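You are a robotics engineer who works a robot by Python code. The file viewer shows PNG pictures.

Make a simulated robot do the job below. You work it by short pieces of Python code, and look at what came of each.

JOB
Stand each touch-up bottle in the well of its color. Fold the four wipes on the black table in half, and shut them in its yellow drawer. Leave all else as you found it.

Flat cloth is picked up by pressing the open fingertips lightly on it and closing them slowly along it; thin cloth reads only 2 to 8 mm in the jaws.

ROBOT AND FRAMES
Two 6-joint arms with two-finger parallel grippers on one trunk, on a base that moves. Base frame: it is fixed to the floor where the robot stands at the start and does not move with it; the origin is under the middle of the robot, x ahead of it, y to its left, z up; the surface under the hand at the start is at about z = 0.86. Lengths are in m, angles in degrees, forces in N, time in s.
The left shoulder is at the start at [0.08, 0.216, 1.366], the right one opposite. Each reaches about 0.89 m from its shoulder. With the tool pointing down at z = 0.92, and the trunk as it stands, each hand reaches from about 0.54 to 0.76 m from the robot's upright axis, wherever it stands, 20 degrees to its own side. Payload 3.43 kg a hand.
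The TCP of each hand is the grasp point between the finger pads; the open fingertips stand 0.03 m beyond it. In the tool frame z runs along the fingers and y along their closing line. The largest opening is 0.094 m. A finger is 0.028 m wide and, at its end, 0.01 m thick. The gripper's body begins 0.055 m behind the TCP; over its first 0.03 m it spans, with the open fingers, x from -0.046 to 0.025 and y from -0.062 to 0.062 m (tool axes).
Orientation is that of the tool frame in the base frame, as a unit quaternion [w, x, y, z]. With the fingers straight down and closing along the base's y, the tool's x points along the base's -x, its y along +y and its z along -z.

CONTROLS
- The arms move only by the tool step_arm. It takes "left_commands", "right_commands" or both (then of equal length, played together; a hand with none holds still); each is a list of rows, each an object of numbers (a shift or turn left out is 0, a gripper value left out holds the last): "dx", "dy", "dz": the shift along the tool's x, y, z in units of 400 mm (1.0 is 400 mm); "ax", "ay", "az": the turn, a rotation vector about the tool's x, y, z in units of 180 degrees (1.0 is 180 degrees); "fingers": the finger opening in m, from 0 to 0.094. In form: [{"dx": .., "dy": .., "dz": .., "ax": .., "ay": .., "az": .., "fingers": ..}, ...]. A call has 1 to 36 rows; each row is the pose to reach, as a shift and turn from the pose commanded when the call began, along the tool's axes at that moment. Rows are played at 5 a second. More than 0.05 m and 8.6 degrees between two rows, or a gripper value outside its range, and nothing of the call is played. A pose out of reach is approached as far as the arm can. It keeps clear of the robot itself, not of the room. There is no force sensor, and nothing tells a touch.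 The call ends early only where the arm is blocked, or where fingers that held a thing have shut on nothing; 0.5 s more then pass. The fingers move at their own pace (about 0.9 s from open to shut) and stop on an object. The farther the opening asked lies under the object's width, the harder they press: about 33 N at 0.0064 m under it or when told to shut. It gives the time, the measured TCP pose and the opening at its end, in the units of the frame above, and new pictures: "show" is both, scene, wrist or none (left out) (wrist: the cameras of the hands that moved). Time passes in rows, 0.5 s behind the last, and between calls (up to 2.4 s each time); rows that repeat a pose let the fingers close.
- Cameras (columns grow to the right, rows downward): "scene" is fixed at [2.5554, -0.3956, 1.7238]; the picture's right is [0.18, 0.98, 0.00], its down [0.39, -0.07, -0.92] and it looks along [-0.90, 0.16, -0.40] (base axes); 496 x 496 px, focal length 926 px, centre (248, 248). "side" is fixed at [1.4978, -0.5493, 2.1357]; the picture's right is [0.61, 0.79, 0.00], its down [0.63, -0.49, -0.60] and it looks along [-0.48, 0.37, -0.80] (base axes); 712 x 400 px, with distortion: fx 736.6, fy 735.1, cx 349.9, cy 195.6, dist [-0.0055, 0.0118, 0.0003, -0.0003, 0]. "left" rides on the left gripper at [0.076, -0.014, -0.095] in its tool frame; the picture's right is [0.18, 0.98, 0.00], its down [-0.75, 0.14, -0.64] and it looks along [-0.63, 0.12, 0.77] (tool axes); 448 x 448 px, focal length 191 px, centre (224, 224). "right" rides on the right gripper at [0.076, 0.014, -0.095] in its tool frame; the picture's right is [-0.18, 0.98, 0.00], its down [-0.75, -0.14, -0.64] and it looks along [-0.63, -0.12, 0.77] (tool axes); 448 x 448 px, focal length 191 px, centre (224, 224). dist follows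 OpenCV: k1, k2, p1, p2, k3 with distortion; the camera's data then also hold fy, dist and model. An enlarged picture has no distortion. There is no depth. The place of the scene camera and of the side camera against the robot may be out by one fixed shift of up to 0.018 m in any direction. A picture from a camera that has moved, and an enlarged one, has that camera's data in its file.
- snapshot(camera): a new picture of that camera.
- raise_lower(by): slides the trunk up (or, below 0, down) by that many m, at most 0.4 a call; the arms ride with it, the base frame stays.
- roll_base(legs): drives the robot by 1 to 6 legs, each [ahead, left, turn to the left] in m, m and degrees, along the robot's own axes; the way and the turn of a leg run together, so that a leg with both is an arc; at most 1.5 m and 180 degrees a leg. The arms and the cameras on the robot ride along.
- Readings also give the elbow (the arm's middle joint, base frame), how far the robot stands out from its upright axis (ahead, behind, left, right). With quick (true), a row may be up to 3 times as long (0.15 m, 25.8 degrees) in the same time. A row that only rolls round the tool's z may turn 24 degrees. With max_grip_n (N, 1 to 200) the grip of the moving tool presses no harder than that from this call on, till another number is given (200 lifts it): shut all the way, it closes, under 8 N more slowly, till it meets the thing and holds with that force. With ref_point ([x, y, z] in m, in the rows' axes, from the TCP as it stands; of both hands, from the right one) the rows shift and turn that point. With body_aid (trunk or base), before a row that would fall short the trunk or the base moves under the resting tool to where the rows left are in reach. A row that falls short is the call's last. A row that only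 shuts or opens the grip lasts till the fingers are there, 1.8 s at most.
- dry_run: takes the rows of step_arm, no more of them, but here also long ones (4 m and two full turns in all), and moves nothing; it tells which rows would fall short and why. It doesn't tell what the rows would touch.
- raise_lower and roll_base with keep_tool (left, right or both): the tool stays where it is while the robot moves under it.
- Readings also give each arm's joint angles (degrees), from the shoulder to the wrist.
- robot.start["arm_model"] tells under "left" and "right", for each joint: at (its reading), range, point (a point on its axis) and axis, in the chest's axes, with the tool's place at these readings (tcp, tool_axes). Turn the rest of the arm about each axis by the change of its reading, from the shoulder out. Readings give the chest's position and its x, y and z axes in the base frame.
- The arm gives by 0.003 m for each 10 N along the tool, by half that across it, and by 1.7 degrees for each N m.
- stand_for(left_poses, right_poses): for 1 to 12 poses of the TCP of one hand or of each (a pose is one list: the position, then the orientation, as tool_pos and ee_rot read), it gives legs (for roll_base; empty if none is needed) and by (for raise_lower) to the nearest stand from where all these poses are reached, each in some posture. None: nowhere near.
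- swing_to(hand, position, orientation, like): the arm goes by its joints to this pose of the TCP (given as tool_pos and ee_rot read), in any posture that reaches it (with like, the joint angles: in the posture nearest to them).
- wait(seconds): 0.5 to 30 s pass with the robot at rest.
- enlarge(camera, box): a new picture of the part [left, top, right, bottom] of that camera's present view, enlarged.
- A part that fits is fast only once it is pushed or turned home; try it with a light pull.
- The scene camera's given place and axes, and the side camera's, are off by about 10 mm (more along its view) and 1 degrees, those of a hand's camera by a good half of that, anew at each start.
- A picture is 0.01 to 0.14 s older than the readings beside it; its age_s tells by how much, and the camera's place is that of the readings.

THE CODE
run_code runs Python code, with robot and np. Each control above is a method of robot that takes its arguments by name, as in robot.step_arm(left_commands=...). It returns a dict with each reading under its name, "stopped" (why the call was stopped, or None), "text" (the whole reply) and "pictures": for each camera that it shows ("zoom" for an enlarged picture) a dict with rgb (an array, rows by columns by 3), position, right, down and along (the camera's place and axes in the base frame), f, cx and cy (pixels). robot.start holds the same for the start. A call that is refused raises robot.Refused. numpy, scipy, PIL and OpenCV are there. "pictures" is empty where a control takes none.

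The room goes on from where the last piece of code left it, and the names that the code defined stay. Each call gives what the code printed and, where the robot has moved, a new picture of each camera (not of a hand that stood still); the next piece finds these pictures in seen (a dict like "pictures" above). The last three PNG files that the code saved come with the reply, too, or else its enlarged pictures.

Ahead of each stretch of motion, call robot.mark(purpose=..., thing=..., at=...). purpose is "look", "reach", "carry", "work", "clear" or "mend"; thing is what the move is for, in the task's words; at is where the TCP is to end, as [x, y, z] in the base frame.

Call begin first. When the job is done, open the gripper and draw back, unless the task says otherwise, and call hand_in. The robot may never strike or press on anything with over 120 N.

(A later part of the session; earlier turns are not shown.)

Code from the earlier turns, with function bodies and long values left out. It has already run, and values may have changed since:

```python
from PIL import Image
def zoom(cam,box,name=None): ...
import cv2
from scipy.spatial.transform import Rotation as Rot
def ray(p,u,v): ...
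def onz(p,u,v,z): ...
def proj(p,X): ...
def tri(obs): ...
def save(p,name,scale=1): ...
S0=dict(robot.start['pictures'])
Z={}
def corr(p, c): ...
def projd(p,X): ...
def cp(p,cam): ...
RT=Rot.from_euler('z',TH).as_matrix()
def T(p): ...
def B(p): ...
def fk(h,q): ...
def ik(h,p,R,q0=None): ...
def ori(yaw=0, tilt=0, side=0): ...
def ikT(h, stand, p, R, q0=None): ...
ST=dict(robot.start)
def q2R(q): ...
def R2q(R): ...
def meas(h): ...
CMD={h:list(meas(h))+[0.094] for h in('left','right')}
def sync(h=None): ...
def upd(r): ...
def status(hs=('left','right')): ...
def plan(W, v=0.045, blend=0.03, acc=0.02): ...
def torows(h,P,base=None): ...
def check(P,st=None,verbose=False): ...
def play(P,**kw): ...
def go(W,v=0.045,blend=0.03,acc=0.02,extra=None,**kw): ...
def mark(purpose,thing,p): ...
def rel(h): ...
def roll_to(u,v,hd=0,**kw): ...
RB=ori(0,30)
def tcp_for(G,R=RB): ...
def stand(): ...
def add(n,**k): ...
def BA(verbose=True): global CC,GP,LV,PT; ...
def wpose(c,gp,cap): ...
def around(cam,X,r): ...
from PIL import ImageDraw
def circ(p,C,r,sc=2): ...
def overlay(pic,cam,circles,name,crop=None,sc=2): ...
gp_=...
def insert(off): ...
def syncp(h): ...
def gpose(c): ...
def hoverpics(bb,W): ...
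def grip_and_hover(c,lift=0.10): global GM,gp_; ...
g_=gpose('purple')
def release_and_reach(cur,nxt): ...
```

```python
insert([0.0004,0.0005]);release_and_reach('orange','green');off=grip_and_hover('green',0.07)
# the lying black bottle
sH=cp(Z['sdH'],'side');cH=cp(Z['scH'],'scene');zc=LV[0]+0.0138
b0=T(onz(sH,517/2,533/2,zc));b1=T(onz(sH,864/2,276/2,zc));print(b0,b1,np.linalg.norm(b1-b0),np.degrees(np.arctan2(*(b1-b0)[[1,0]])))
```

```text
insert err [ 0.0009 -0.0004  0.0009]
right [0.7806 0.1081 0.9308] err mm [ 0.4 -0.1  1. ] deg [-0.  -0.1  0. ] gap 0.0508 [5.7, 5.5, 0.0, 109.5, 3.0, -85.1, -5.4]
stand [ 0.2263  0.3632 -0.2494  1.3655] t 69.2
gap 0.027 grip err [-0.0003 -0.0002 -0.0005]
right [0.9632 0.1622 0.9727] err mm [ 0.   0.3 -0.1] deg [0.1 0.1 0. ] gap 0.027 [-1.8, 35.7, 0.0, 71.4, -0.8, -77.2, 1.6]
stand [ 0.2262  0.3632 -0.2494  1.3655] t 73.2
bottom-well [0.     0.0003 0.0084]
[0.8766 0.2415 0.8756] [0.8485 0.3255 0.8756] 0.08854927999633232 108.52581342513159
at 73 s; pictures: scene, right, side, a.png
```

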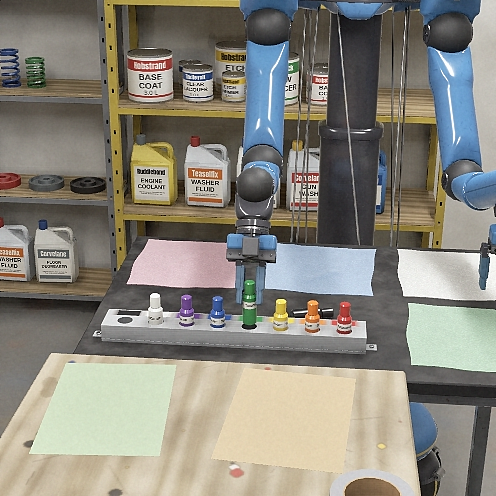

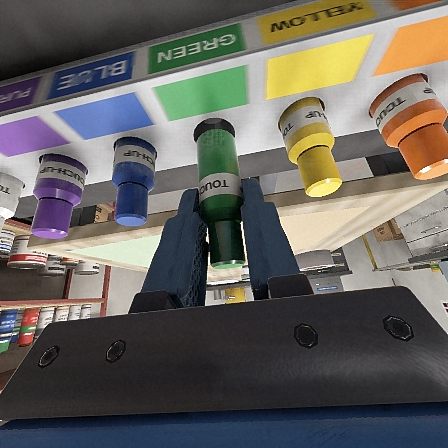

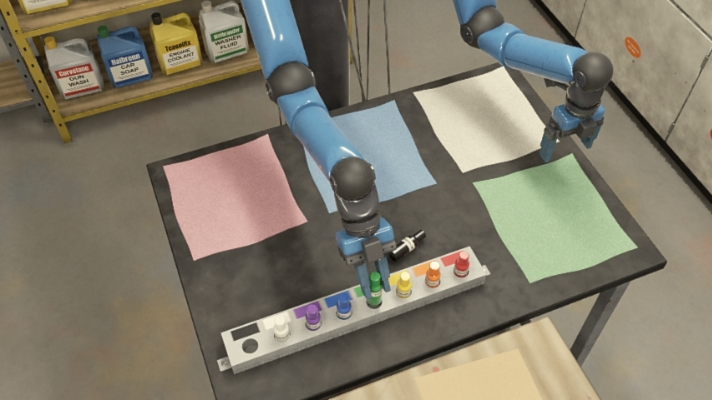

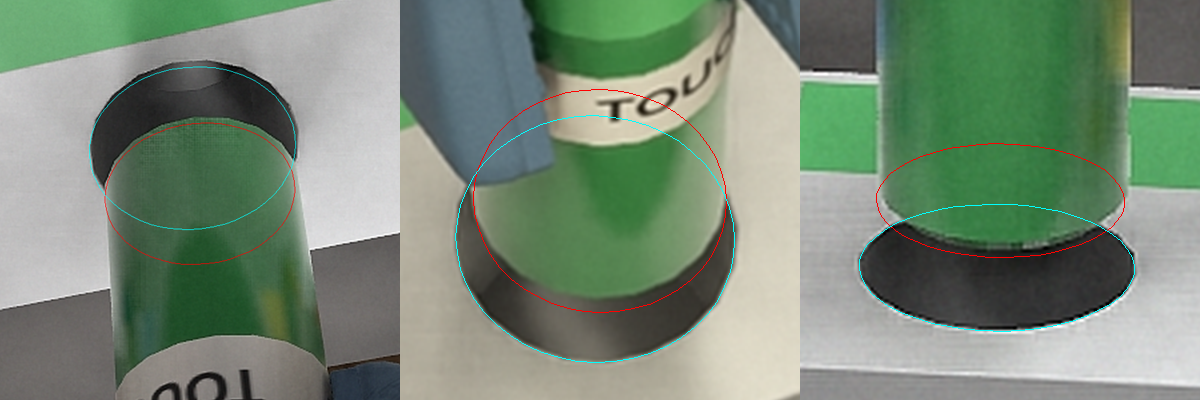

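```python
AL=33;a=np.radians(AL);ax_=np.array([np.cos(np.radians(108.5)),np.sin(np.radians(108.5)),0])
b0=b0+ax_*0.001
RP=ori(108.5,-AL);RQ=ori(-5,90-AL)
Bc=b0+ax_*(0.030+0.028*np.cos(a));Bc[2]=LV[0]+0.0022
pk=Bc+RP[:,0]*0.014-RP[:,2]*0.03
print(pk,RP)
btool=RP.T@(b0-pk);print('bottom in tool',btool,'axis',RP.T@ax_,RQ.T@[0,0,1])
W=T(PT['w_black']);pl=W-RQ@btool   # bottom level with the rim
print('place',pl)
for p,R in[(pk,RP),(pk+[0,0,.1],RP),(pl+[0,0,0.05],RQ),(pl-[0,0,0.027],RQ)]:
    q,e=ikT('right',stand(),p,R,ST['right_joint angles']);print(q.round(0),round(e,1),fk('right',q)[2][3][2]+1.3655)
insert([-0.0011,0.0005])
p=CMD['right'][0]
mark('clear','green touch-up bottle',p+[0,0,0.075])
play({'right':[(p,RB,0.042)]*2})
P=plan({'right':[(p+[0,0,0.08],RB,0.042),(pk+[0,0,0.11],RP,0.052),(pk+[0,0,0.012],RP)]},v=[0.04,0.045,0.03],blend=0.025)
assert check(P,verbose=True)
mark('mend','fallen black touch-up bottle',pk)
play(P);status(['right'])
save(zoom('right',[100,40,360,300]),'a.png',2);save(around('side',pk,45),'b.png',2)
```

```text
[0.8578 0.2976 0.8967] [[ 0.2661 -0.9483  0.1728]
 [-0.7953 -0.3173 -0.5165]
 [ 0.5446  0.     -0.8387]]
bottom in tool [0.0372 0.     0.0494] axis [-0.8387  0.     -0.5446] [-0.8387  0.     -0.5446]
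place [ 0.9493 -0.0846  0.9545]
[-27.  40.   0.  49. -33. -93. -83.] 0.0 1.1111258273354585
[ -27.   40.    0.   66.  -35. -108.  -93.] 0.0 1.1132091882713004
[ 24.  28.   0.  78.  21. -52. -24.] 0.0 1.0644343870537274
[ 24.  28.   0.  65.  26. -40. -31.] 0.0 1.0621703699312006
insert err [ 0.0001 -0.0004  0.0004]
right rows 23 worst 0.0 min [ -27.   35.    0.   52.  -34. -109.  -91.] max [ -2.  42.   0.  75.  -1. -73.   1.] elbow z 1.091
right [0.8579 0.2973 0.9076] err mm [ 0.1 -0.3 -1.1] deg [-0.3 -0.1 -0.1] gap 0.051 [-26.7, 39.4, 0.0, 52.0, -33.1, -95.5, -84.0]
stand [ 0.2266  0.3634 -0.2494  1.3655] t 80.8
at 81 s; pictures: scene, right, side, a.png, b.png
```

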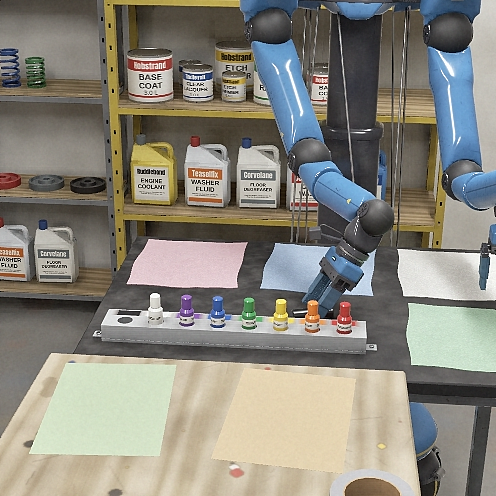

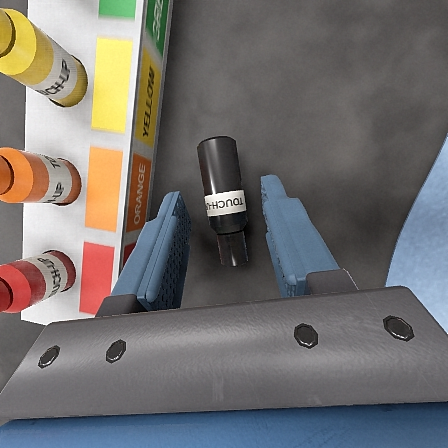

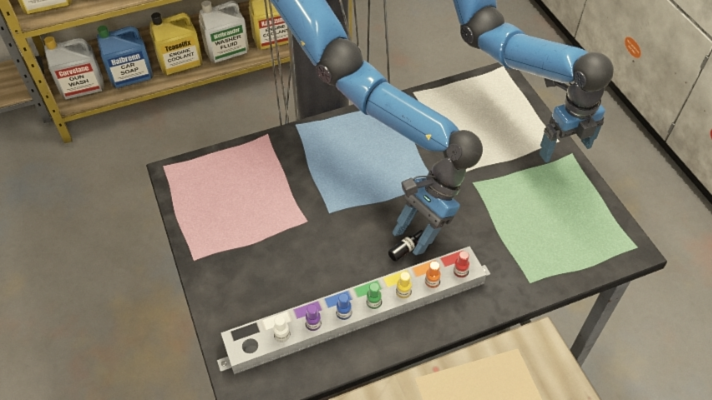

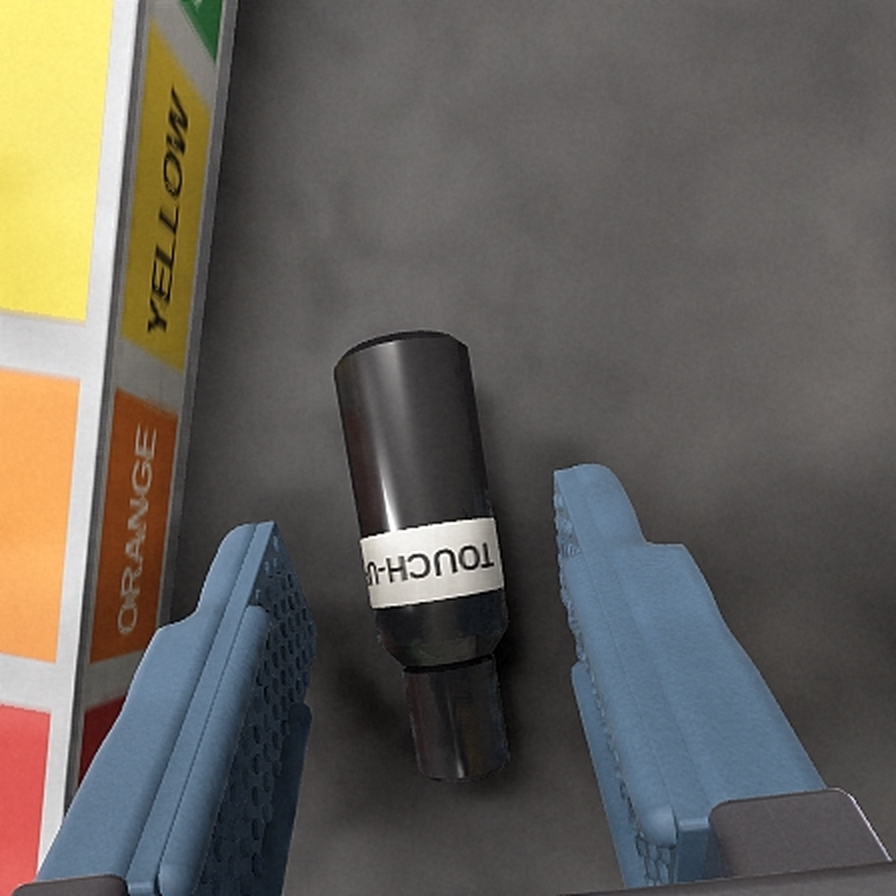

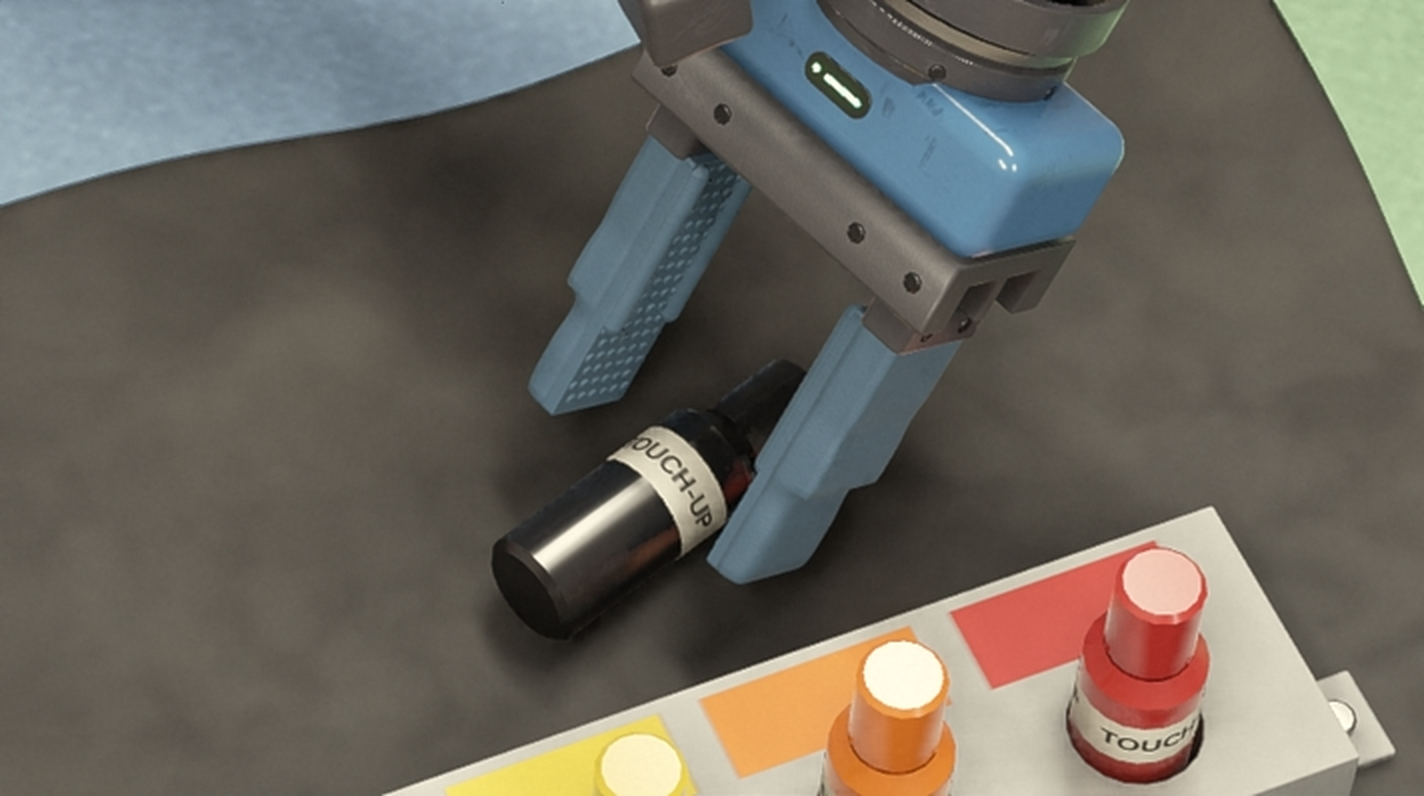

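```python
syncp('right')
mark('mend','fallen black touch-up bottle',pk)
go({'right':[(pk,RP)]},v=0.008,extra=[0.0]*6,max_grip_n=18);status(['right'])
assert 0.024<ST['right_finger_gap']<0.031
m,Rm=meas('right');btool=RP.T@(b0-m);btool[1]=0;pl=W-RQ@btool;print(pl)
mark('carry','black touch-up bottle',pl-[0,0,0.027])
P=plan({'right':[(pk+[-0.01,-0.01,0.085],RP),(np.array([0.90,-0.07,1.02]),RQ),(pl+[0,0,0.05],RQ),(pl+[0,0,0.009],RQ)]},v=[0.03,0.043,0.03,0.02],blend=[0.03,0.03,0.02,0])
assert check(P,verbose=True)
play(P);status(['right'])
m,Rm=meas('right');bb=m+RQ@btool;print(bb-W);hoverpics(bb,W)
save(around('side',bb+[0,0,0.03],45),'b.png',2)
```

```text
right [0.8578 0.2975 0.8969] err mm [-0.  -0.   0.2] deg [-0.2  0.  -0. ] gap 0.0267 [-26.7, 39.8, 0.0, 49.3, -32.9, -93.6, -82.8]
stand [ 0.2265  0.3633 -0.2494  1.3655] t 84.2
[ 0.9491 -0.0845  0.9545]
right rows 26 worst 0.0 min [ -27.   21.    0.   53.  -34. -107.  -91.] max [ 25.  39.   0.  98.  23. -46. -23.] elbow z 1.039
right [ 0.9489 -0.085   0.964 ] err mm [-0.3 -0.5  0.5] deg [-0.3  0.  -0.1] gap 0.0267 [24.3, 27.5, 0.0, 71.9, 22.5, -46.1, -27.1]
stand [ 0.2266  0.363  -0.2494  1.3655] t 89.8
[-0.0003 -0.0005  0.0095]
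at 90 s; pictures: scene, right, side, a.png, b.png
```

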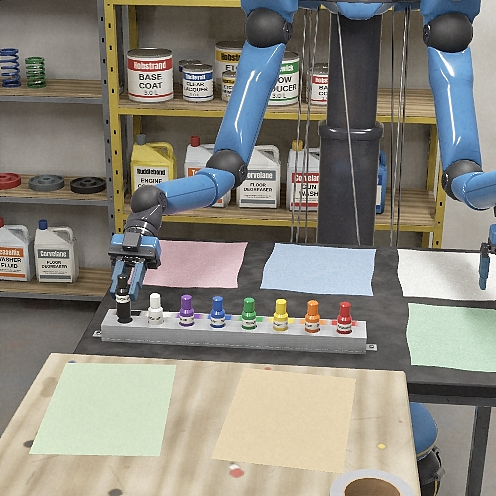

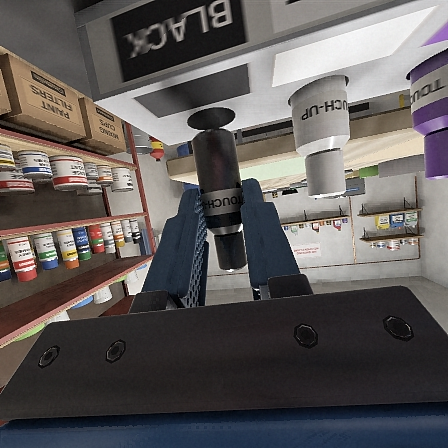

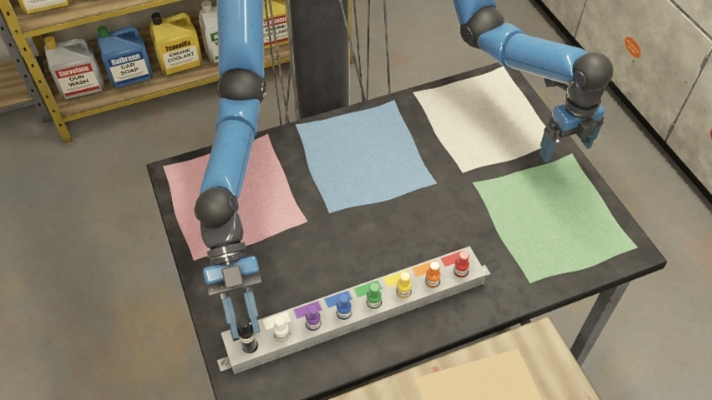

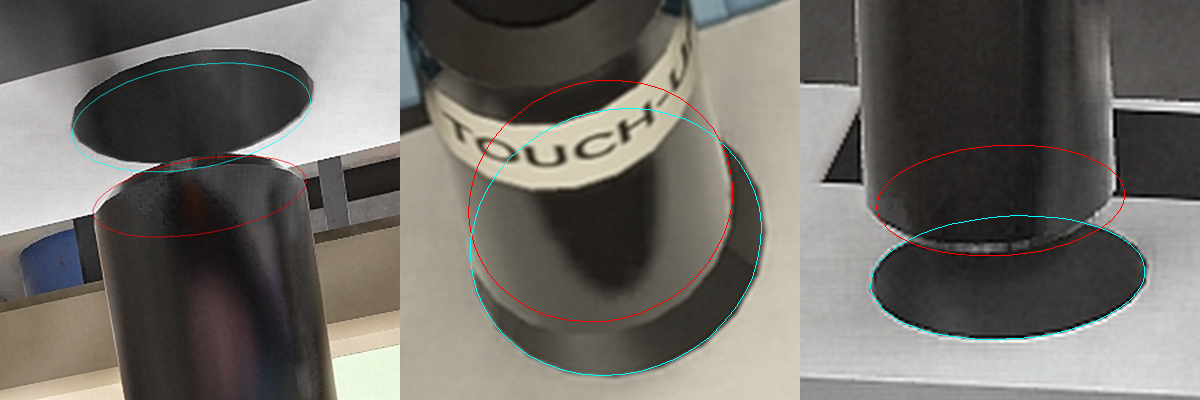

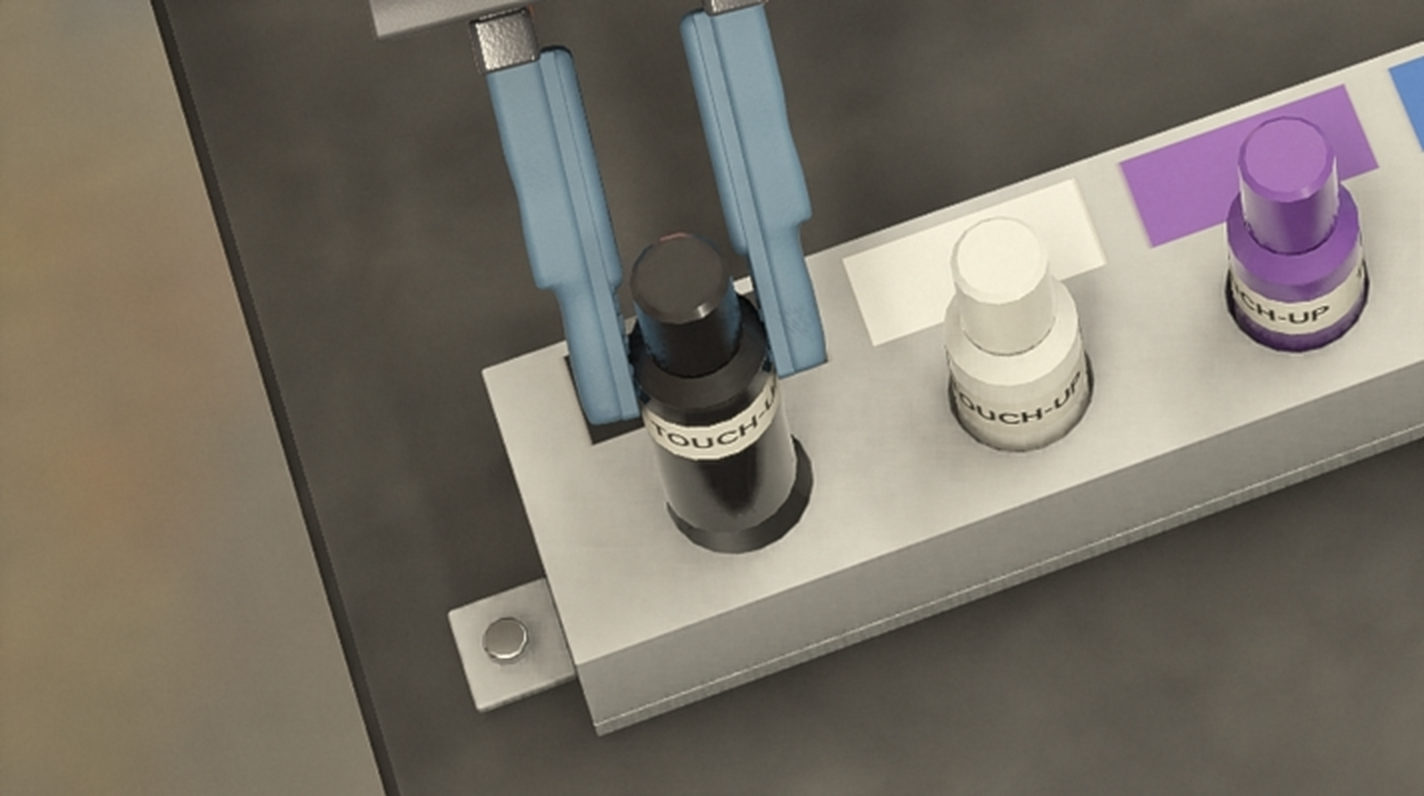

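```python
c=CMD['right'][0]+[0,0.0016,0];dn=c-[0,0,0.0365]
play(plan({'right':[(c-[0,0,0.003],RQ),(dn,RQ)]},v=[0.006,0.011],blend=0.001));status(['right'])
assert abs((meas('right')[0]-dn)[2])<0.0025
mark('clear','black touch-up bottle',dn)
play({'right':[(dn,RQ,0.042)]*2});status(['right'])
Z['sdI']=zoom('side',[150,110,340,275]);save(Z['sdI'],'a.png',2)
save(zoom('scene',[90,230,390,400]),'b.png',2)
```

```text
right [ 0.9486 -0.083   0.9271] err mm [-0.5 -0.   0.1] deg [-0.3  0.1 -0.1] gap 0.0267 [24.1, 27.4, 0.0, 65.4, 25.1, -40.1, -30.7]
stand [ 0.2263  0.3632 -0.2494  1.3655] t 91.7
right [ 0.9491 -0.0831  0.9273] err mm [-0.1 -0.1  0.3] deg [-0.3  0.1 -0.1] gap 0.0416 [24.1, 27.5, 0.0, 65.3, 25.0, -40.2, -30.7]
stand [ 0.2264  0.3632 -0.2494  1.3655] t 92.7
at 93 s; pictures: scene, right, side, a.png, b.png
```

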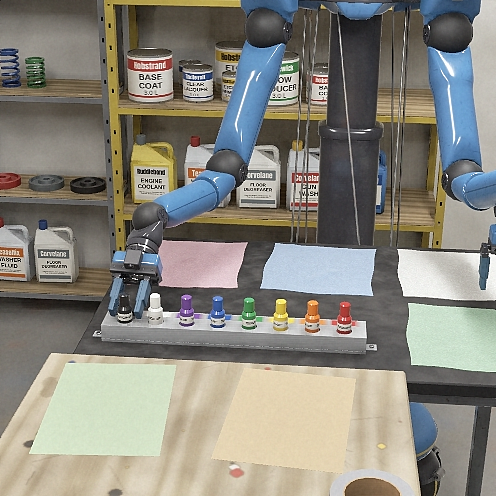

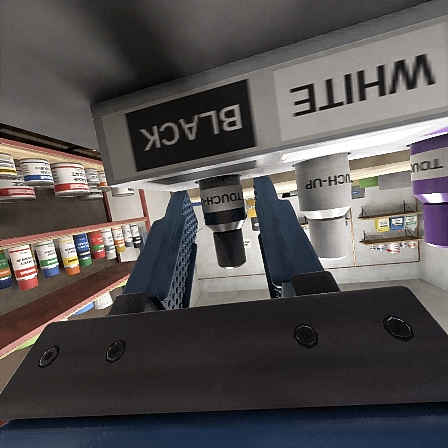

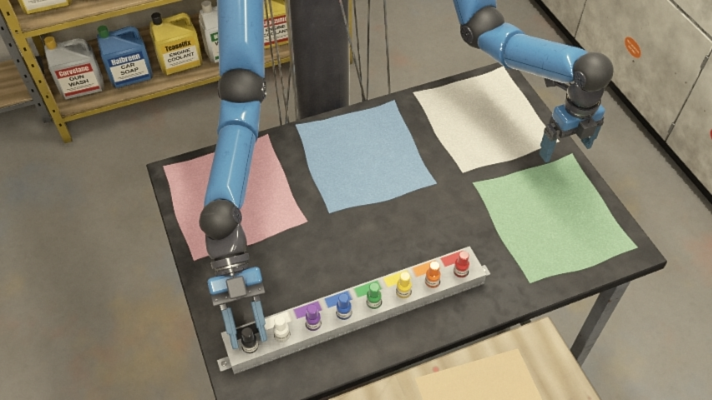

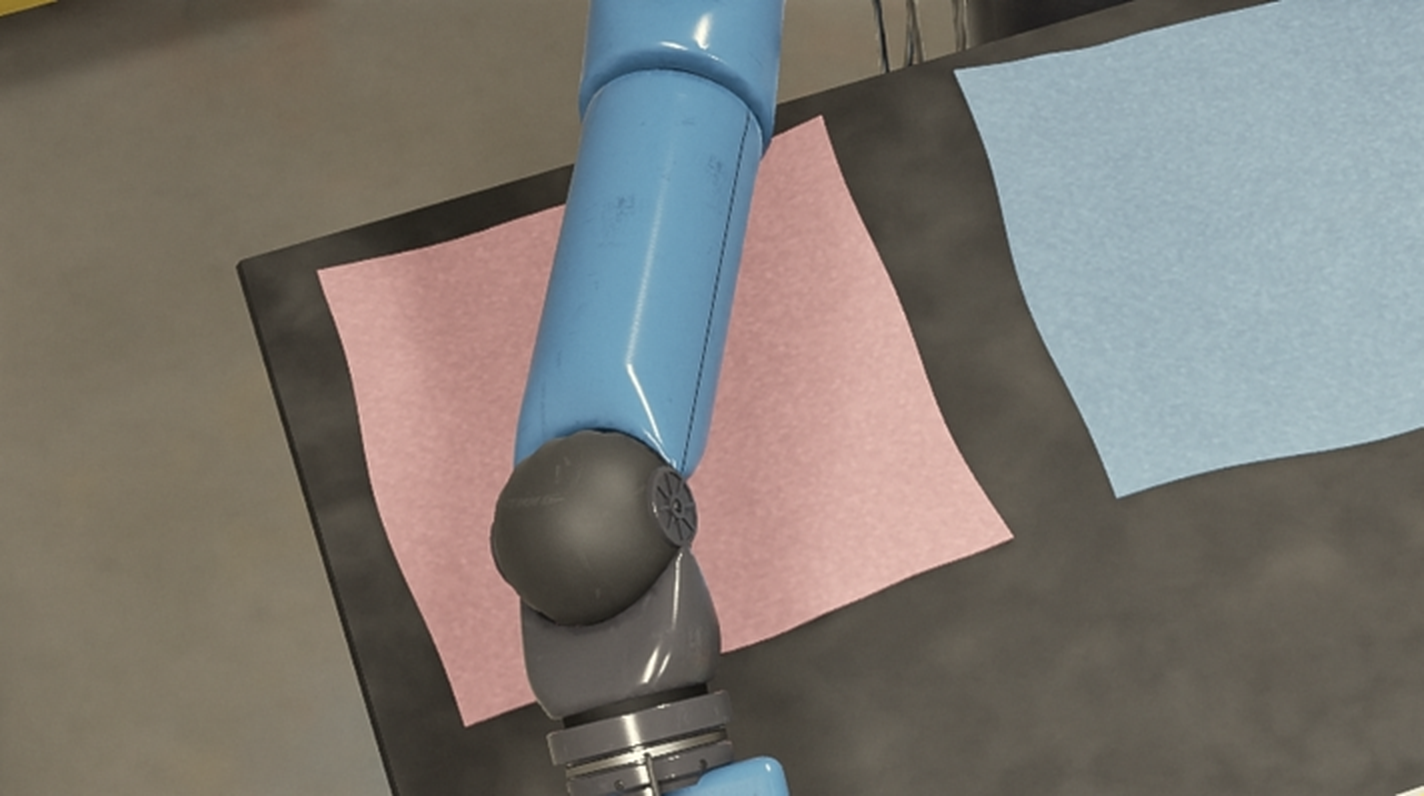

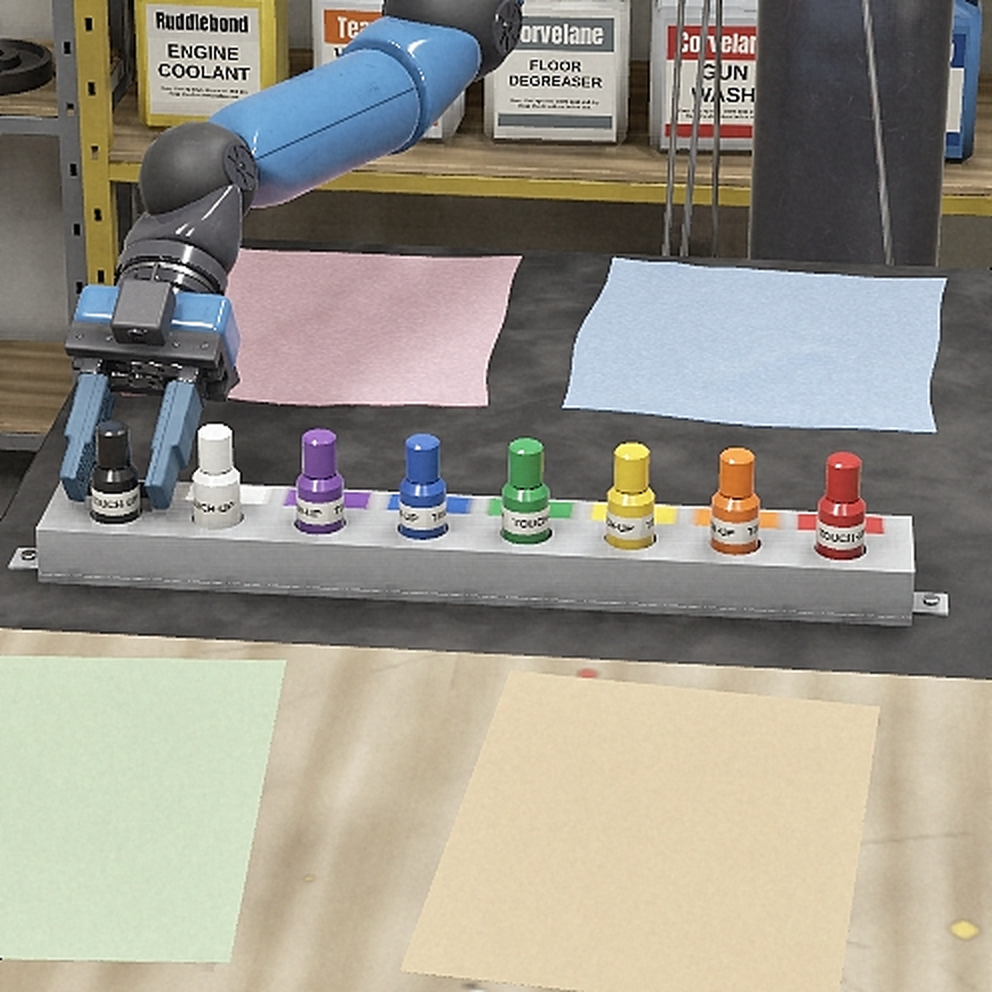

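```python
sdp=cp(robot.snapshot(camera='side')['pictures']['side'],'side');sd0=cp(S0['side'],'side');sc0=cp(S0['scene'],'scene')
def ortho(p,u0,u1,v0,v1,z=None,res=0.001):
    z=LV[0] if z is None else z
    us=np.arange(u1,u0,-res);vs=np.arange(v1,v0,-res);U,Vv=np.meshgrid(us,vs,indexing='ij')
    X=np.stack([U,Vv,np.full_like(U,z)],-1)@RT.T-p['position'];zz=X@p['along'];x=X@p['right']/zz;y=X@p['down']/zz
    if p.get('dist') is not None:
        k=p['dist'];r2=x*x+y*y;s=1+k[0]*r2+k[1]*r2*r2;x,y=x*s+2*k[2]*x*y+k[3]*(r2+2*x*x),y*s+k[2]*(r2+2*y*y)+2*k[3]*x*y
    mx=(p['cx']+p['f']*x-0.5).astype('f4');my=(p['cy']+p.get('fy',p['f'])*y-0.5).astype('f4');mx[zz<=0]=-10
    im=Image.fromarray(cv2.remap(p['rgb'].astype('uint8'),mx,my,cv2.INTER_CUBIC));d=ImageDraw.Draw(im)
    for u in np.arange(np.ceil(u0/.05)*.05,u1,.05):
        d.text((2,(u1-u)/res-5),'%.2f'%u,fill='yellow')
        for v in np.arange(np.ceil(v0/.05)*.05,v1,.05):
            a,b=(v1-v)/res,(u1-u)/res;d.line([(a-2,b),(a+2,b)],fill='red');d.line([(a,b-2),(a,b+2)],fill='red')
    for v in np.arange(np.ceil(v0/.05)*.05,v1,.05): d.text(((v1-v)/res-12,2),'%.2f'%v,fill='yellow')
    return im
ortho(sd0,0.38,1.12,-0.22,0.82,res=0.0008).save('a.png')
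sD=cp(Z['sdD'],'side')
for u in [(440,420),(430,520),(430,590),(450,640),(500,672),(455,665),(500,745),(550,775)]:
    print(u,[onz(sD,u[0]/2,u[1]/2,z)[:2] for z in (0.1,0.2,0.3,0.35)])
for u in [(530,0),(712,200)]: print('cabinet',T(onz(sd0,*u,0.0)))
zs=zoom('scene',[380,380,496,496]);save(zs,'b.png',1.5);zs=cp(zs,'scene')
for u in [(600,300),(580,355),(620,290)]:
    o,d=ray(sd0,*u);o=T(o);d=T(d);print(u,o+d*(1.02-o[0])/d[0])
for u in [(476,420),(490,420),(470,496),(484,496)]:
    o,d=ray(sc0,*u);o=T(o);d=T(d);print(u,o+d*(1.02-o[0])/d[0],o+d*(0.52-o[0])/d[0])
```

```text
(440, 420) [array([-0.3601, -0.1137]), array([-0.2688, -0.1351]), array([-0.1776, -0.1565]), array([-0.132 , -0.1672])]
(430, 520) [array([-0.2155, -0.2026]), array([-0.1313, -0.2197]), array([-0.0472, -0.2368]), array([-0.0051, -0.2453])]
(430, 590) [array([-0.1154, -0.254 ]), array([-0.0361, -0.2686]), array([ 0.0432, -0.2831]), array([ 0.0828, -0.2904])]
(450, 640) [array([-0.032 , -0.2695]), array([ 0.0432, -0.2833]), array([ 0.1184, -0.2971]), array([ 0.156, -0.304])]
(500, 672) [array([ 0.0471, -0.2431]), array([ 0.1185, -0.2582]), array([ 0.1898, -0.2733]), array([ 0.2255, -0.2808])]
(455, 665) [array([ 0.0048, -0.2819]), array([ 0.0782, -0.2951]), array([ 0.1516, -0.3083]), array([ 0.1883, -0.3149])]
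(500, 745) [array([ 0.1392, -0.2927]), array([ 0.206 , -0.3054]), array([ 0.2728, -0.318 ]), array([ 0.3063, -0.3244])]
(550, 775) [array([ 0.2112, -0.2657]), array([ 0.2745, -0.2796]), array([ 0.3378, -0.2936]), array([ 0.3695, -0.3006])]
cabinet [-0.6594  1.647   0.    ]
cabinet [0.5911 1.6772 0.    ]
(600, 300) [1.02   0.7283 0.6071]
(580, 355) [1.02   0.768  0.2738]
(620, 290) [1.02   0.7794 0.6211]
(476, 420) [1.02   0.6107 0.7408] [0.52   0.7107 0.4241]
(490, 420) [1.02   0.6373 0.7426] [0.52   0.7458 0.4264]
(470, 496) [1.02   0.6168 0.5612] [0.52   0.7188 0.1873]
(484, 496) [1.02   0.6444 0.5633] [0.52   0.7552 0.19  ]
at 93 s; pictures: a.png, b.png
```

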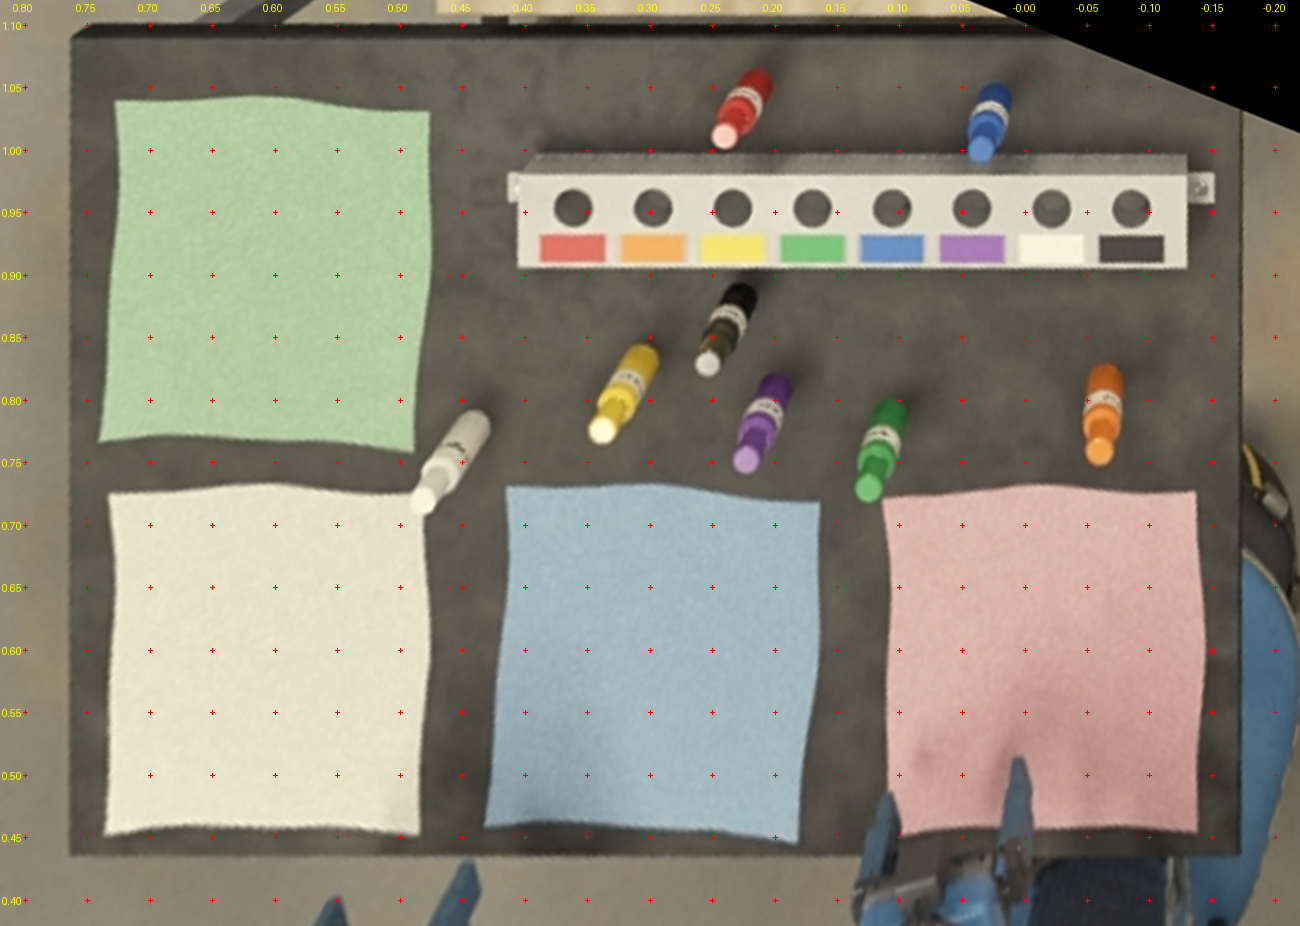

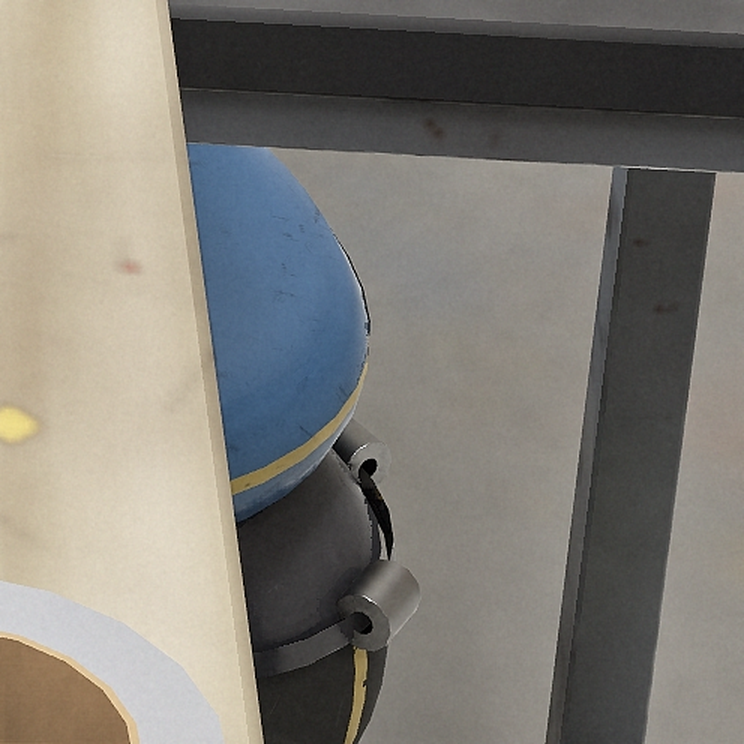

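```python
status()
ZT=LV[0]
WP={'green':dict(nr=(0.758,0.489),nl=(0.767,0.741),fr=(1.031,0.477),fl=(1.040,0.728)),
    'white':dict(nr=(0.4525,0.485),nl=(0.452,0.736),fr=(0.724,0.483),fl=(0.725,0.733)),
    'blue':dict(nr=(0.446,0.1825),nl=(0.4585,0.4326),fr=(0.718,0.165),fl=(0.7307,0.415)),
    'pink':dict(nr=(0.455,-0.1366),nl=(0.450,0.113),fr=(0.7265,-0.1357),fl=(0.722,0.114))}
def tcp_low(P,R,s=1):
    # TCP for which the fingertips' lower edge lies at P
    return np.array(P,float)-R[:,2]*0.03-R[:,0]*0.014*s
def wframe(w):
    c={k:np.r_[v,ZT] for k,v in WP[w].items()}
    e1=c['fr']+c['fl']-c['nr']-c['nl'];L=np.linalg.norm(e1)/2;e1/=2*L;e2=np.array([-e1[1],e1[0],0])
    return c,e1,e2,L,np.degrees(np.arctan2(e1[1],e1[0]))
c,e1,e2,L,yw=wframe('green');print(L,yw)
for st in [(0.26,0.39,10,1.3655),(0.26,0.39,10,1.31),(0.27,0.40,10,1.3655),(0.25,0.40,12,1.29)]:
  for tl in (25,30,35):
    out=[]
    for h,k,sg in(('right','r',1),('left','l',-1)):
        for P,t in((c['f'+k]-e1*0.01+e2*sg*0.032,tl),((c['f'+k]+c['n'+k])/2+e2*sg*0.05+[0,0,0.11],40),(c['n'+k]+e2*sg*0.05+[0,0,0.01],50)):
            R=ori(yw,t);q,e=ikT(h,st,tcp_low(P,R),R,ST[h+'_joint angles']);out.append((int(q[3]),int(q[5]),round(float(e),1),round(float(fk(h,q)[2][3][2]+st[3]),2)))
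    print(st,tl,out)
```

```text
left [0.7944 0.689  0.9513] err mm [ 1.   1.2 -0.7] deg [-0.   0.1  0. ] gap 0.094 [13.0, 26.6, 0.0, 88.0, 0.0, -114.6, -13.0]
right [ 0.9491 -0.0831  0.9273] err mm [-0.1 -0.1  0.3] deg [-0.3  0.1 -0.1] gap 0.0416 [24.1, 27.5, 0.0, 65.3, 25.0, -40.2, -30.7]
stand [ 0.2264  0.3632 -0.2494  1.3655] t 92.7
0.2732860223282558 -2.6216020886521756
(0.26, 0.39, 10, 1.3655) 25 [(12, -49, 17.9, 1.22), (84, -83, 0.0, 1.07), (90, -75, 0.0, 1.01), (12, -44, 18.9, 1.22), (96, -78, 0.0, 1.04), (110, -55, 0.0, 1.0)]
(0.26, 0.39, 10, 1.3655) 30 [(12, -46, 9.3, 1.21), (84, -83, 0.0, 1.07), (90, -75, 0.0, 1.01), (12, -40, 8.0, 1.21), (96, -78, 0.0, 1.04), (110, -55, 0.0, 1.0)]
(0.26, 0.39, 10, 1.3655) 35 [(12, -43, 1.7, 1.2), (84, -83, 0.0, 1.07), (90, -75, 0.0, 1.01), (21, -41, 0.0, 1.18), (96, -78, 0.0, 1.04), (110, -55, 0.0, 1.0)]
(0.26, 0.39, 10, 1.31) 25 [(12, -56, 1.2, 1.19), (89, -91, 0.0, 1.02), (99, -82, 0.0, 0.96), (12, -52, 1.7, 1.19), (101, -87, 0.0, 1.0), (118, -64, 0.0, 0.95)]
(0.26, 0.39, 10, 1.31) 30 [(32, -62, 0.0, 1.13), (89, -91, 0.0, 1.02), (99, -82, 0.0, 0.96), (34, -58, 0.0, 1.12), (101, -87, 0.0, 1.0), (118, -64, 0.0, 0.95)]
(0.26, 0.39, 10, 1.31) 35 [(40, -61, 0.0, 1.1), (89, -91, 0.0, 1.02), (99, -82, 0.0, 0.96), (43, -56, 0.0, 1.09), (101, -87, 0.0, 1.0), (118, -64, 0.0, 0.95)]
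(0.27, 0.4, 10, 1.3655) 25 [(12, -50, 7.8, 1.21), (87, -84, 0.0, 1.06), (93, -76, 0.0, 1.01), (12, -45, 10.3, 1.21), (99, -79, 0.0, 1.04), (112, -54, 0.0, 1.0)]
(0.27, 0.4, 10, 1.3655) 30 [(19, -50, 0.0, 1.19), (87, -84, 0.0, 1.06), (93, -76, 0.0, 1.01), (18, -44, 0.0, 1.19), (99, -79, 0.0, 1.04), (112, -54, 0.0, 1.0)]
(0.27, 0.4, 10, 1.3655) 35 [(32, -52, 0.0, 1.15), (87, -84, 0.0, 1.06), (93, -76, 0.0, 1.01), (34, -47, 0.0, 1.15), (99, -79, 0.0, 1.04), (112, -54, 0.0, 1.0)]
(0.25, 0.4, 12, 1.29) 25 [(31, -67, 0.0, 1.13), (92, -93, 0.0, 1.01), (103, -84, 0.0, 0.94), (12, -52, 9.1, 1.18), (98, -88, 0.0, 0.99), (119, -67, 0.0, 0.93)]
(0.25, 0.4, 12, 1.29) 30 [(41, -67, 0.0, 1.09), (92, -93, 0.0, 1.01), (103, -84, 0.0, 0.94), (24, -54, 0.0, 1.14), (98, -88, 0.0, 0.99), (119, -67, 0.0, 0.93)]
(0.25, 0.4, 12, 1.29) 35 [(47, -66, 0.0, 1.07), (92, -93, 0.0, 1.01), (103, -84, 0.0, 0.94), (38, -55, 0.0, 1.1), (98, -88, 0.0, 0.99), (119, -67, 0.0, 0.93)]
at 93 s; pictures: none, as the robot has not moved
```

```python
def pre(st_new,p,R):
    # the pose to take now so that it becomes (p,R) once the robot stands at st_new
    s=stand();Rd=Rot.from_euler('z',s[2]-st_new[2],degrees=True).as_matrix()
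    return Rd@(np.array(p)-[st_new[0],st_new[1],st_new[3]])+[s[0],s[1],s[3]],Rd@R
def ride(fn):
    # keep the tracked commanded poses through a base or trunk move
    s0=stand();keep={h:list(CMD[h]) for h in CMD};r=fn();s1=stand()
    Rd=Rot.from_euler('z',s1[2]-s0[2],degrees=True).as_matrix()
    for h in CMD: CMD[h]=[Rd@(keep[h][0]-[s0[0],s0[1],s0[3]])+[s1[0],s1[1],s1[3]],Rd@keep[h][1],keep[h][2]]
    return r
HS=(('right','r',1),('left','l',-1))
OPEN=0.046;RG=ori(yw,30)
PIN={h:c['f'+k]-e1*0.010+e2*sg*(OPEN/2+0.010) for h,k,sg in HS}
stn=(0.26,0.39,10,1.31)
H={h:pre(stn,tcp_low(PIN[h]+[-0.01,0,0.07],RG),RG) for h in PIN};print(H)
syncp('left');syncp('right')
pr=CMD['right'][0];pl_=CMD['left'][0]
mark('clear','black touch-up bottle',pr+[-0.05,0,0.08])
W_={'right':[(pr+[-0.035,0,0.03],RQ),(pr+[-0.05,0.02,0.11],ori(-5,45)),(*H['right'],OPEN)],
    'left':[(pl_,None),(pl_+[0.02,-0.01,0.02],None),(*H['left'],OPEN)]}
P=plan(W_,v=[0.03,0.045,0.045],blend=0.04);assert check(P,verbose=True)
print(np.array([np.r_[a[0],b[0]] for a,b in zip(P['right'],P['left'])])[::2])
mark('reach','green wipe',tcp_low(PIN['right'],RG))
play(P);status()
ride(lambda:roll_to(*stn[:3]));status()
ride(lambda:upd(robot.raise_lower(by=stn[3]-stand()[3])));status()
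```

```text
{'right': (array([0.9855, 0.3485, 1.0202]), array([[-0.8443,  0.2228,  0.4874],
       [ 0.1929,  0.9749, -0.1114],
       [-0.5   ,  0.    , -0.866 ]])), 'left': (array([1.0244, 0.5295, 1.0202]), array([[-0.8443,  0.2228,  0.4874],
       [ 0.1929,  0.9749, -0.1114],
       [-0.5   ,  0.    , -0.866 ]]))}
right rows 14 worst 0.0 min [-21.  23.   0.  52. -17. -82. -30.] max [ 25.  51.   0.  94.  25. -43.  34.] elbow z 1.046
left rows 14 worst 0.6 min [  -2.   27.    0.   54.   -0. -115.  -13.] max [ 13.  50.   0.  88.   5. -74.  -9.] elbow z 1.058
Traceback (most recent call last):
  File "code31", line 22, in <module>
    P=plan(W_,v=[0.03,0.045,0.045],blend=0.04);assert check(P,verbose=True)
                                                      ~~~~~^^^^^^^^^^^^^^^^
AssertionError
at 93 s; pictures: none, as the robot has not moved
```

```python
W_['left']=[(pl_+[0.02,-0.01,0.005],ori(13,3)),(pl_+[0.06,-0.04,0.02],ori(8,9)),(*H['left'],OPEN)]
P=plan(W_,v=[0.03,0.045,0.045],blend=0.04);assert check(P,verbose=True)
print(np.array([np.r_[a[0],b[0]] for a,b in zip(P['right'],P['left'])]))
mark('reach','green wipe',tcp_low(PIN['right'],RG))
play(P);status()
ride(lambda:roll_to(*stn[:3]));status()
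ride(lambda:upd(robot.raise_lower(by=float(stn[3]-stand()[3]))));status()
```

```text
right rows 15 worst 0.0 min [-21.  23.   0.  52. -17. -82. -31.] max [ 25.  51.   0.  94.  25. -42.  34.] elbow z 1.045
left rows 15 worst 0.0 min [  -2.   27.    0.   54.   -0. -114.  -11.] max [ 13.  50.   0.  88.   5. -74.   1.] elbow z 1.059
[[ 0.9433 -0.0831  0.9323  0.7977  0.6874  0.9521]
 [ 0.9312 -0.0831  0.9427  0.8046  0.6839  0.9539]
 [ 0.9156 -0.0803  0.9653  0.8179  0.6759  0.9579]
 [ 0.9053 -0.0711  1.0043  0.838   0.6613  0.9651]
 [ 0.9042 -0.0416  1.034   0.8623  0.6435  0.9735]
 [ 0.9127  0.0015  1.0346  0.8811  0.6303  0.979 ]
 [ 0.9217  0.0447  1.0328  0.8989  0.6177  0.9841]
 [ 0.9308  0.0878  1.031   0.9167  0.6052  0.9892]
 [ 0.9398  0.1309  1.0293  0.9345  0.5927  0.9944]
 [ 0.9489  0.174   1.0275  0.9523  0.5802  0.9995]
 [ 0.958   0.2171  1.0257  0.9701  0.5677  1.0046]
 [ 0.967   0.2603  1.0239  0.9879  0.5551  1.0097]
 [ 0.976   0.3031  1.0221  1.0056  0.5427  1.0148]
 [ 0.9827  0.3348  1.0208  1.0187  0.5335  1.0186]
 [ 0.9855  0.3485  1.0202  1.0244  0.5295  1.0202]]
left [1.0242 0.529  1.0203] err mm [-0.2 -0.5  0.1] deg [0.2 0.  0.2] gap 0.0451 [-2.3, 49.6, 0.0, 54.2, 5.1, -74.1, -10.3]
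right [0.9861 0.3486 1.0191] err mm [ 0.5  0.1 -1.1] deg [-0.  -0.2 -0.2] gap 0.0446 [-21.4, 50.7, 0.0, 51.6, -16.9, -77.2, 34.3]
stand [ 0.2265  0.3632 -0.2494  1.3655] t 96.6
left [1.0142 0.702  1.0189] err mm [-0.5 -0.2 -1.3] deg [ 0.1 -0.   0.1] gap 0.0451 [-2.2, 49.6, 0.0, 54.1, 5.2, -74.1, -10.4]
right [1.0095 0.5171 1.0185] err mm [ 0.1  0.  -1.7] deg [-0.2  0.  -0.1] gap 0.0446 [-21.4, 50.9, 0.0, 51.4, -16.9, -77.3, 34.2]
stand [ 0.2605  0.3933 10.2491  1.3655] t 98.3
left [1.0131 0.7002 0.965 ] err mm [-0.6  0.6  0.2] deg [ 0.1 -0.   0.2] gap 0.0451 [-2.2, 49.5, 0.0, 54.3, 5.2, -74.2, -10.4]
right [1.0089 0.5151 0.9643] err mm [ 0.4  0.5 -0.5] deg [-0.2 -0.1 -0.1] gap 0.0446 [-21.4, 50.9, 0.0, 51.5, -16.9, -77.3, 34.2]
stand [ 0.2594  0.3913 10.2149  1.3101] t 99.5
at 100 s; pictures: scene, right, left, side
```

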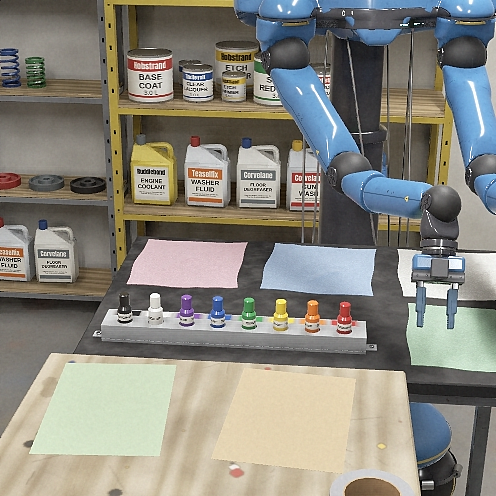

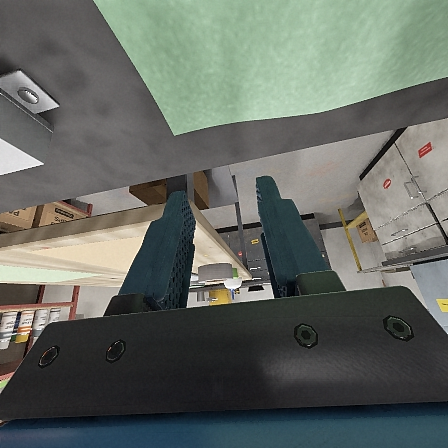

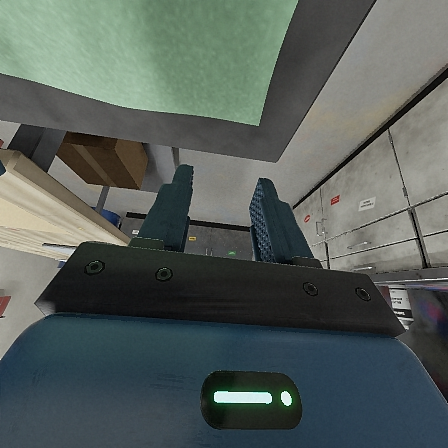

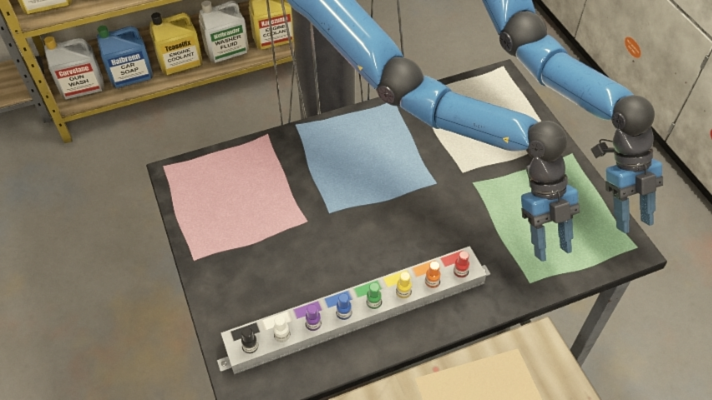

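```python
print(T(onz(cp(seen['right'],'right'),175,134.5,ZT)),c['fr'],T(onz(cp(seen['left'],'left'),259,125,ZT)),c['fl'])
for h in CMD: syncp(h)
TP={h:tcp_low(PIN[h]-[0,0,0.0008],RG) for h in PIN}
go({h:[(TP[h]+[0,0,0.02],RG),(TP[h],RG)] for h in PIN},v=[0.025,0.007],blend=0.01);status()
def handpics(name='a.png',box=[110,90,340,320],sc=1.5):
    ims=[Image.fromarray(zoom(h,box)['rgb'].astype('uint8')).rotate(180).resize((int(448*sc),)*2,Image.LANCZOS) for h in('left','right')]
    im=Image.new('RGB',(ims[0].width*2,ims[0].height));im.paste(ims[0],(0,0));im.paste(ims[1],(ims[0].width,0));im.save(name)
handpics();save(around('side',[1.0,0.6,0.87],50),'b.png',2)
```

```text
[1.0297 0.4775 0.8618] [1.031  0.477  0.8618] [1.0366 0.7276 0.8618] [1.04   0.728  0.8618]
left [1.026  0.6954 0.8942] err mm [ 0.3 -0.3  0.3] deg [ 0.2 -0.1  0.4] gap 0.0451 [-2.8, 53.7, 0.0, 33.3, 5.6, -57.3, -11.5]
right [1.0198 0.5102 0.895 ] err mm [ 0.2 -0.3  1.1] deg [-0.1 -0.2  0.1] gap 0.0446 [-20.6, 53.8, 0.0, 33.1, -18.3, -62.3, 38.3]
stand [ 0.259   0.3908 10.2144  1.3102] t 101.3
at 101 s; pictures: scene, right, left, side, a.png, b.png
```

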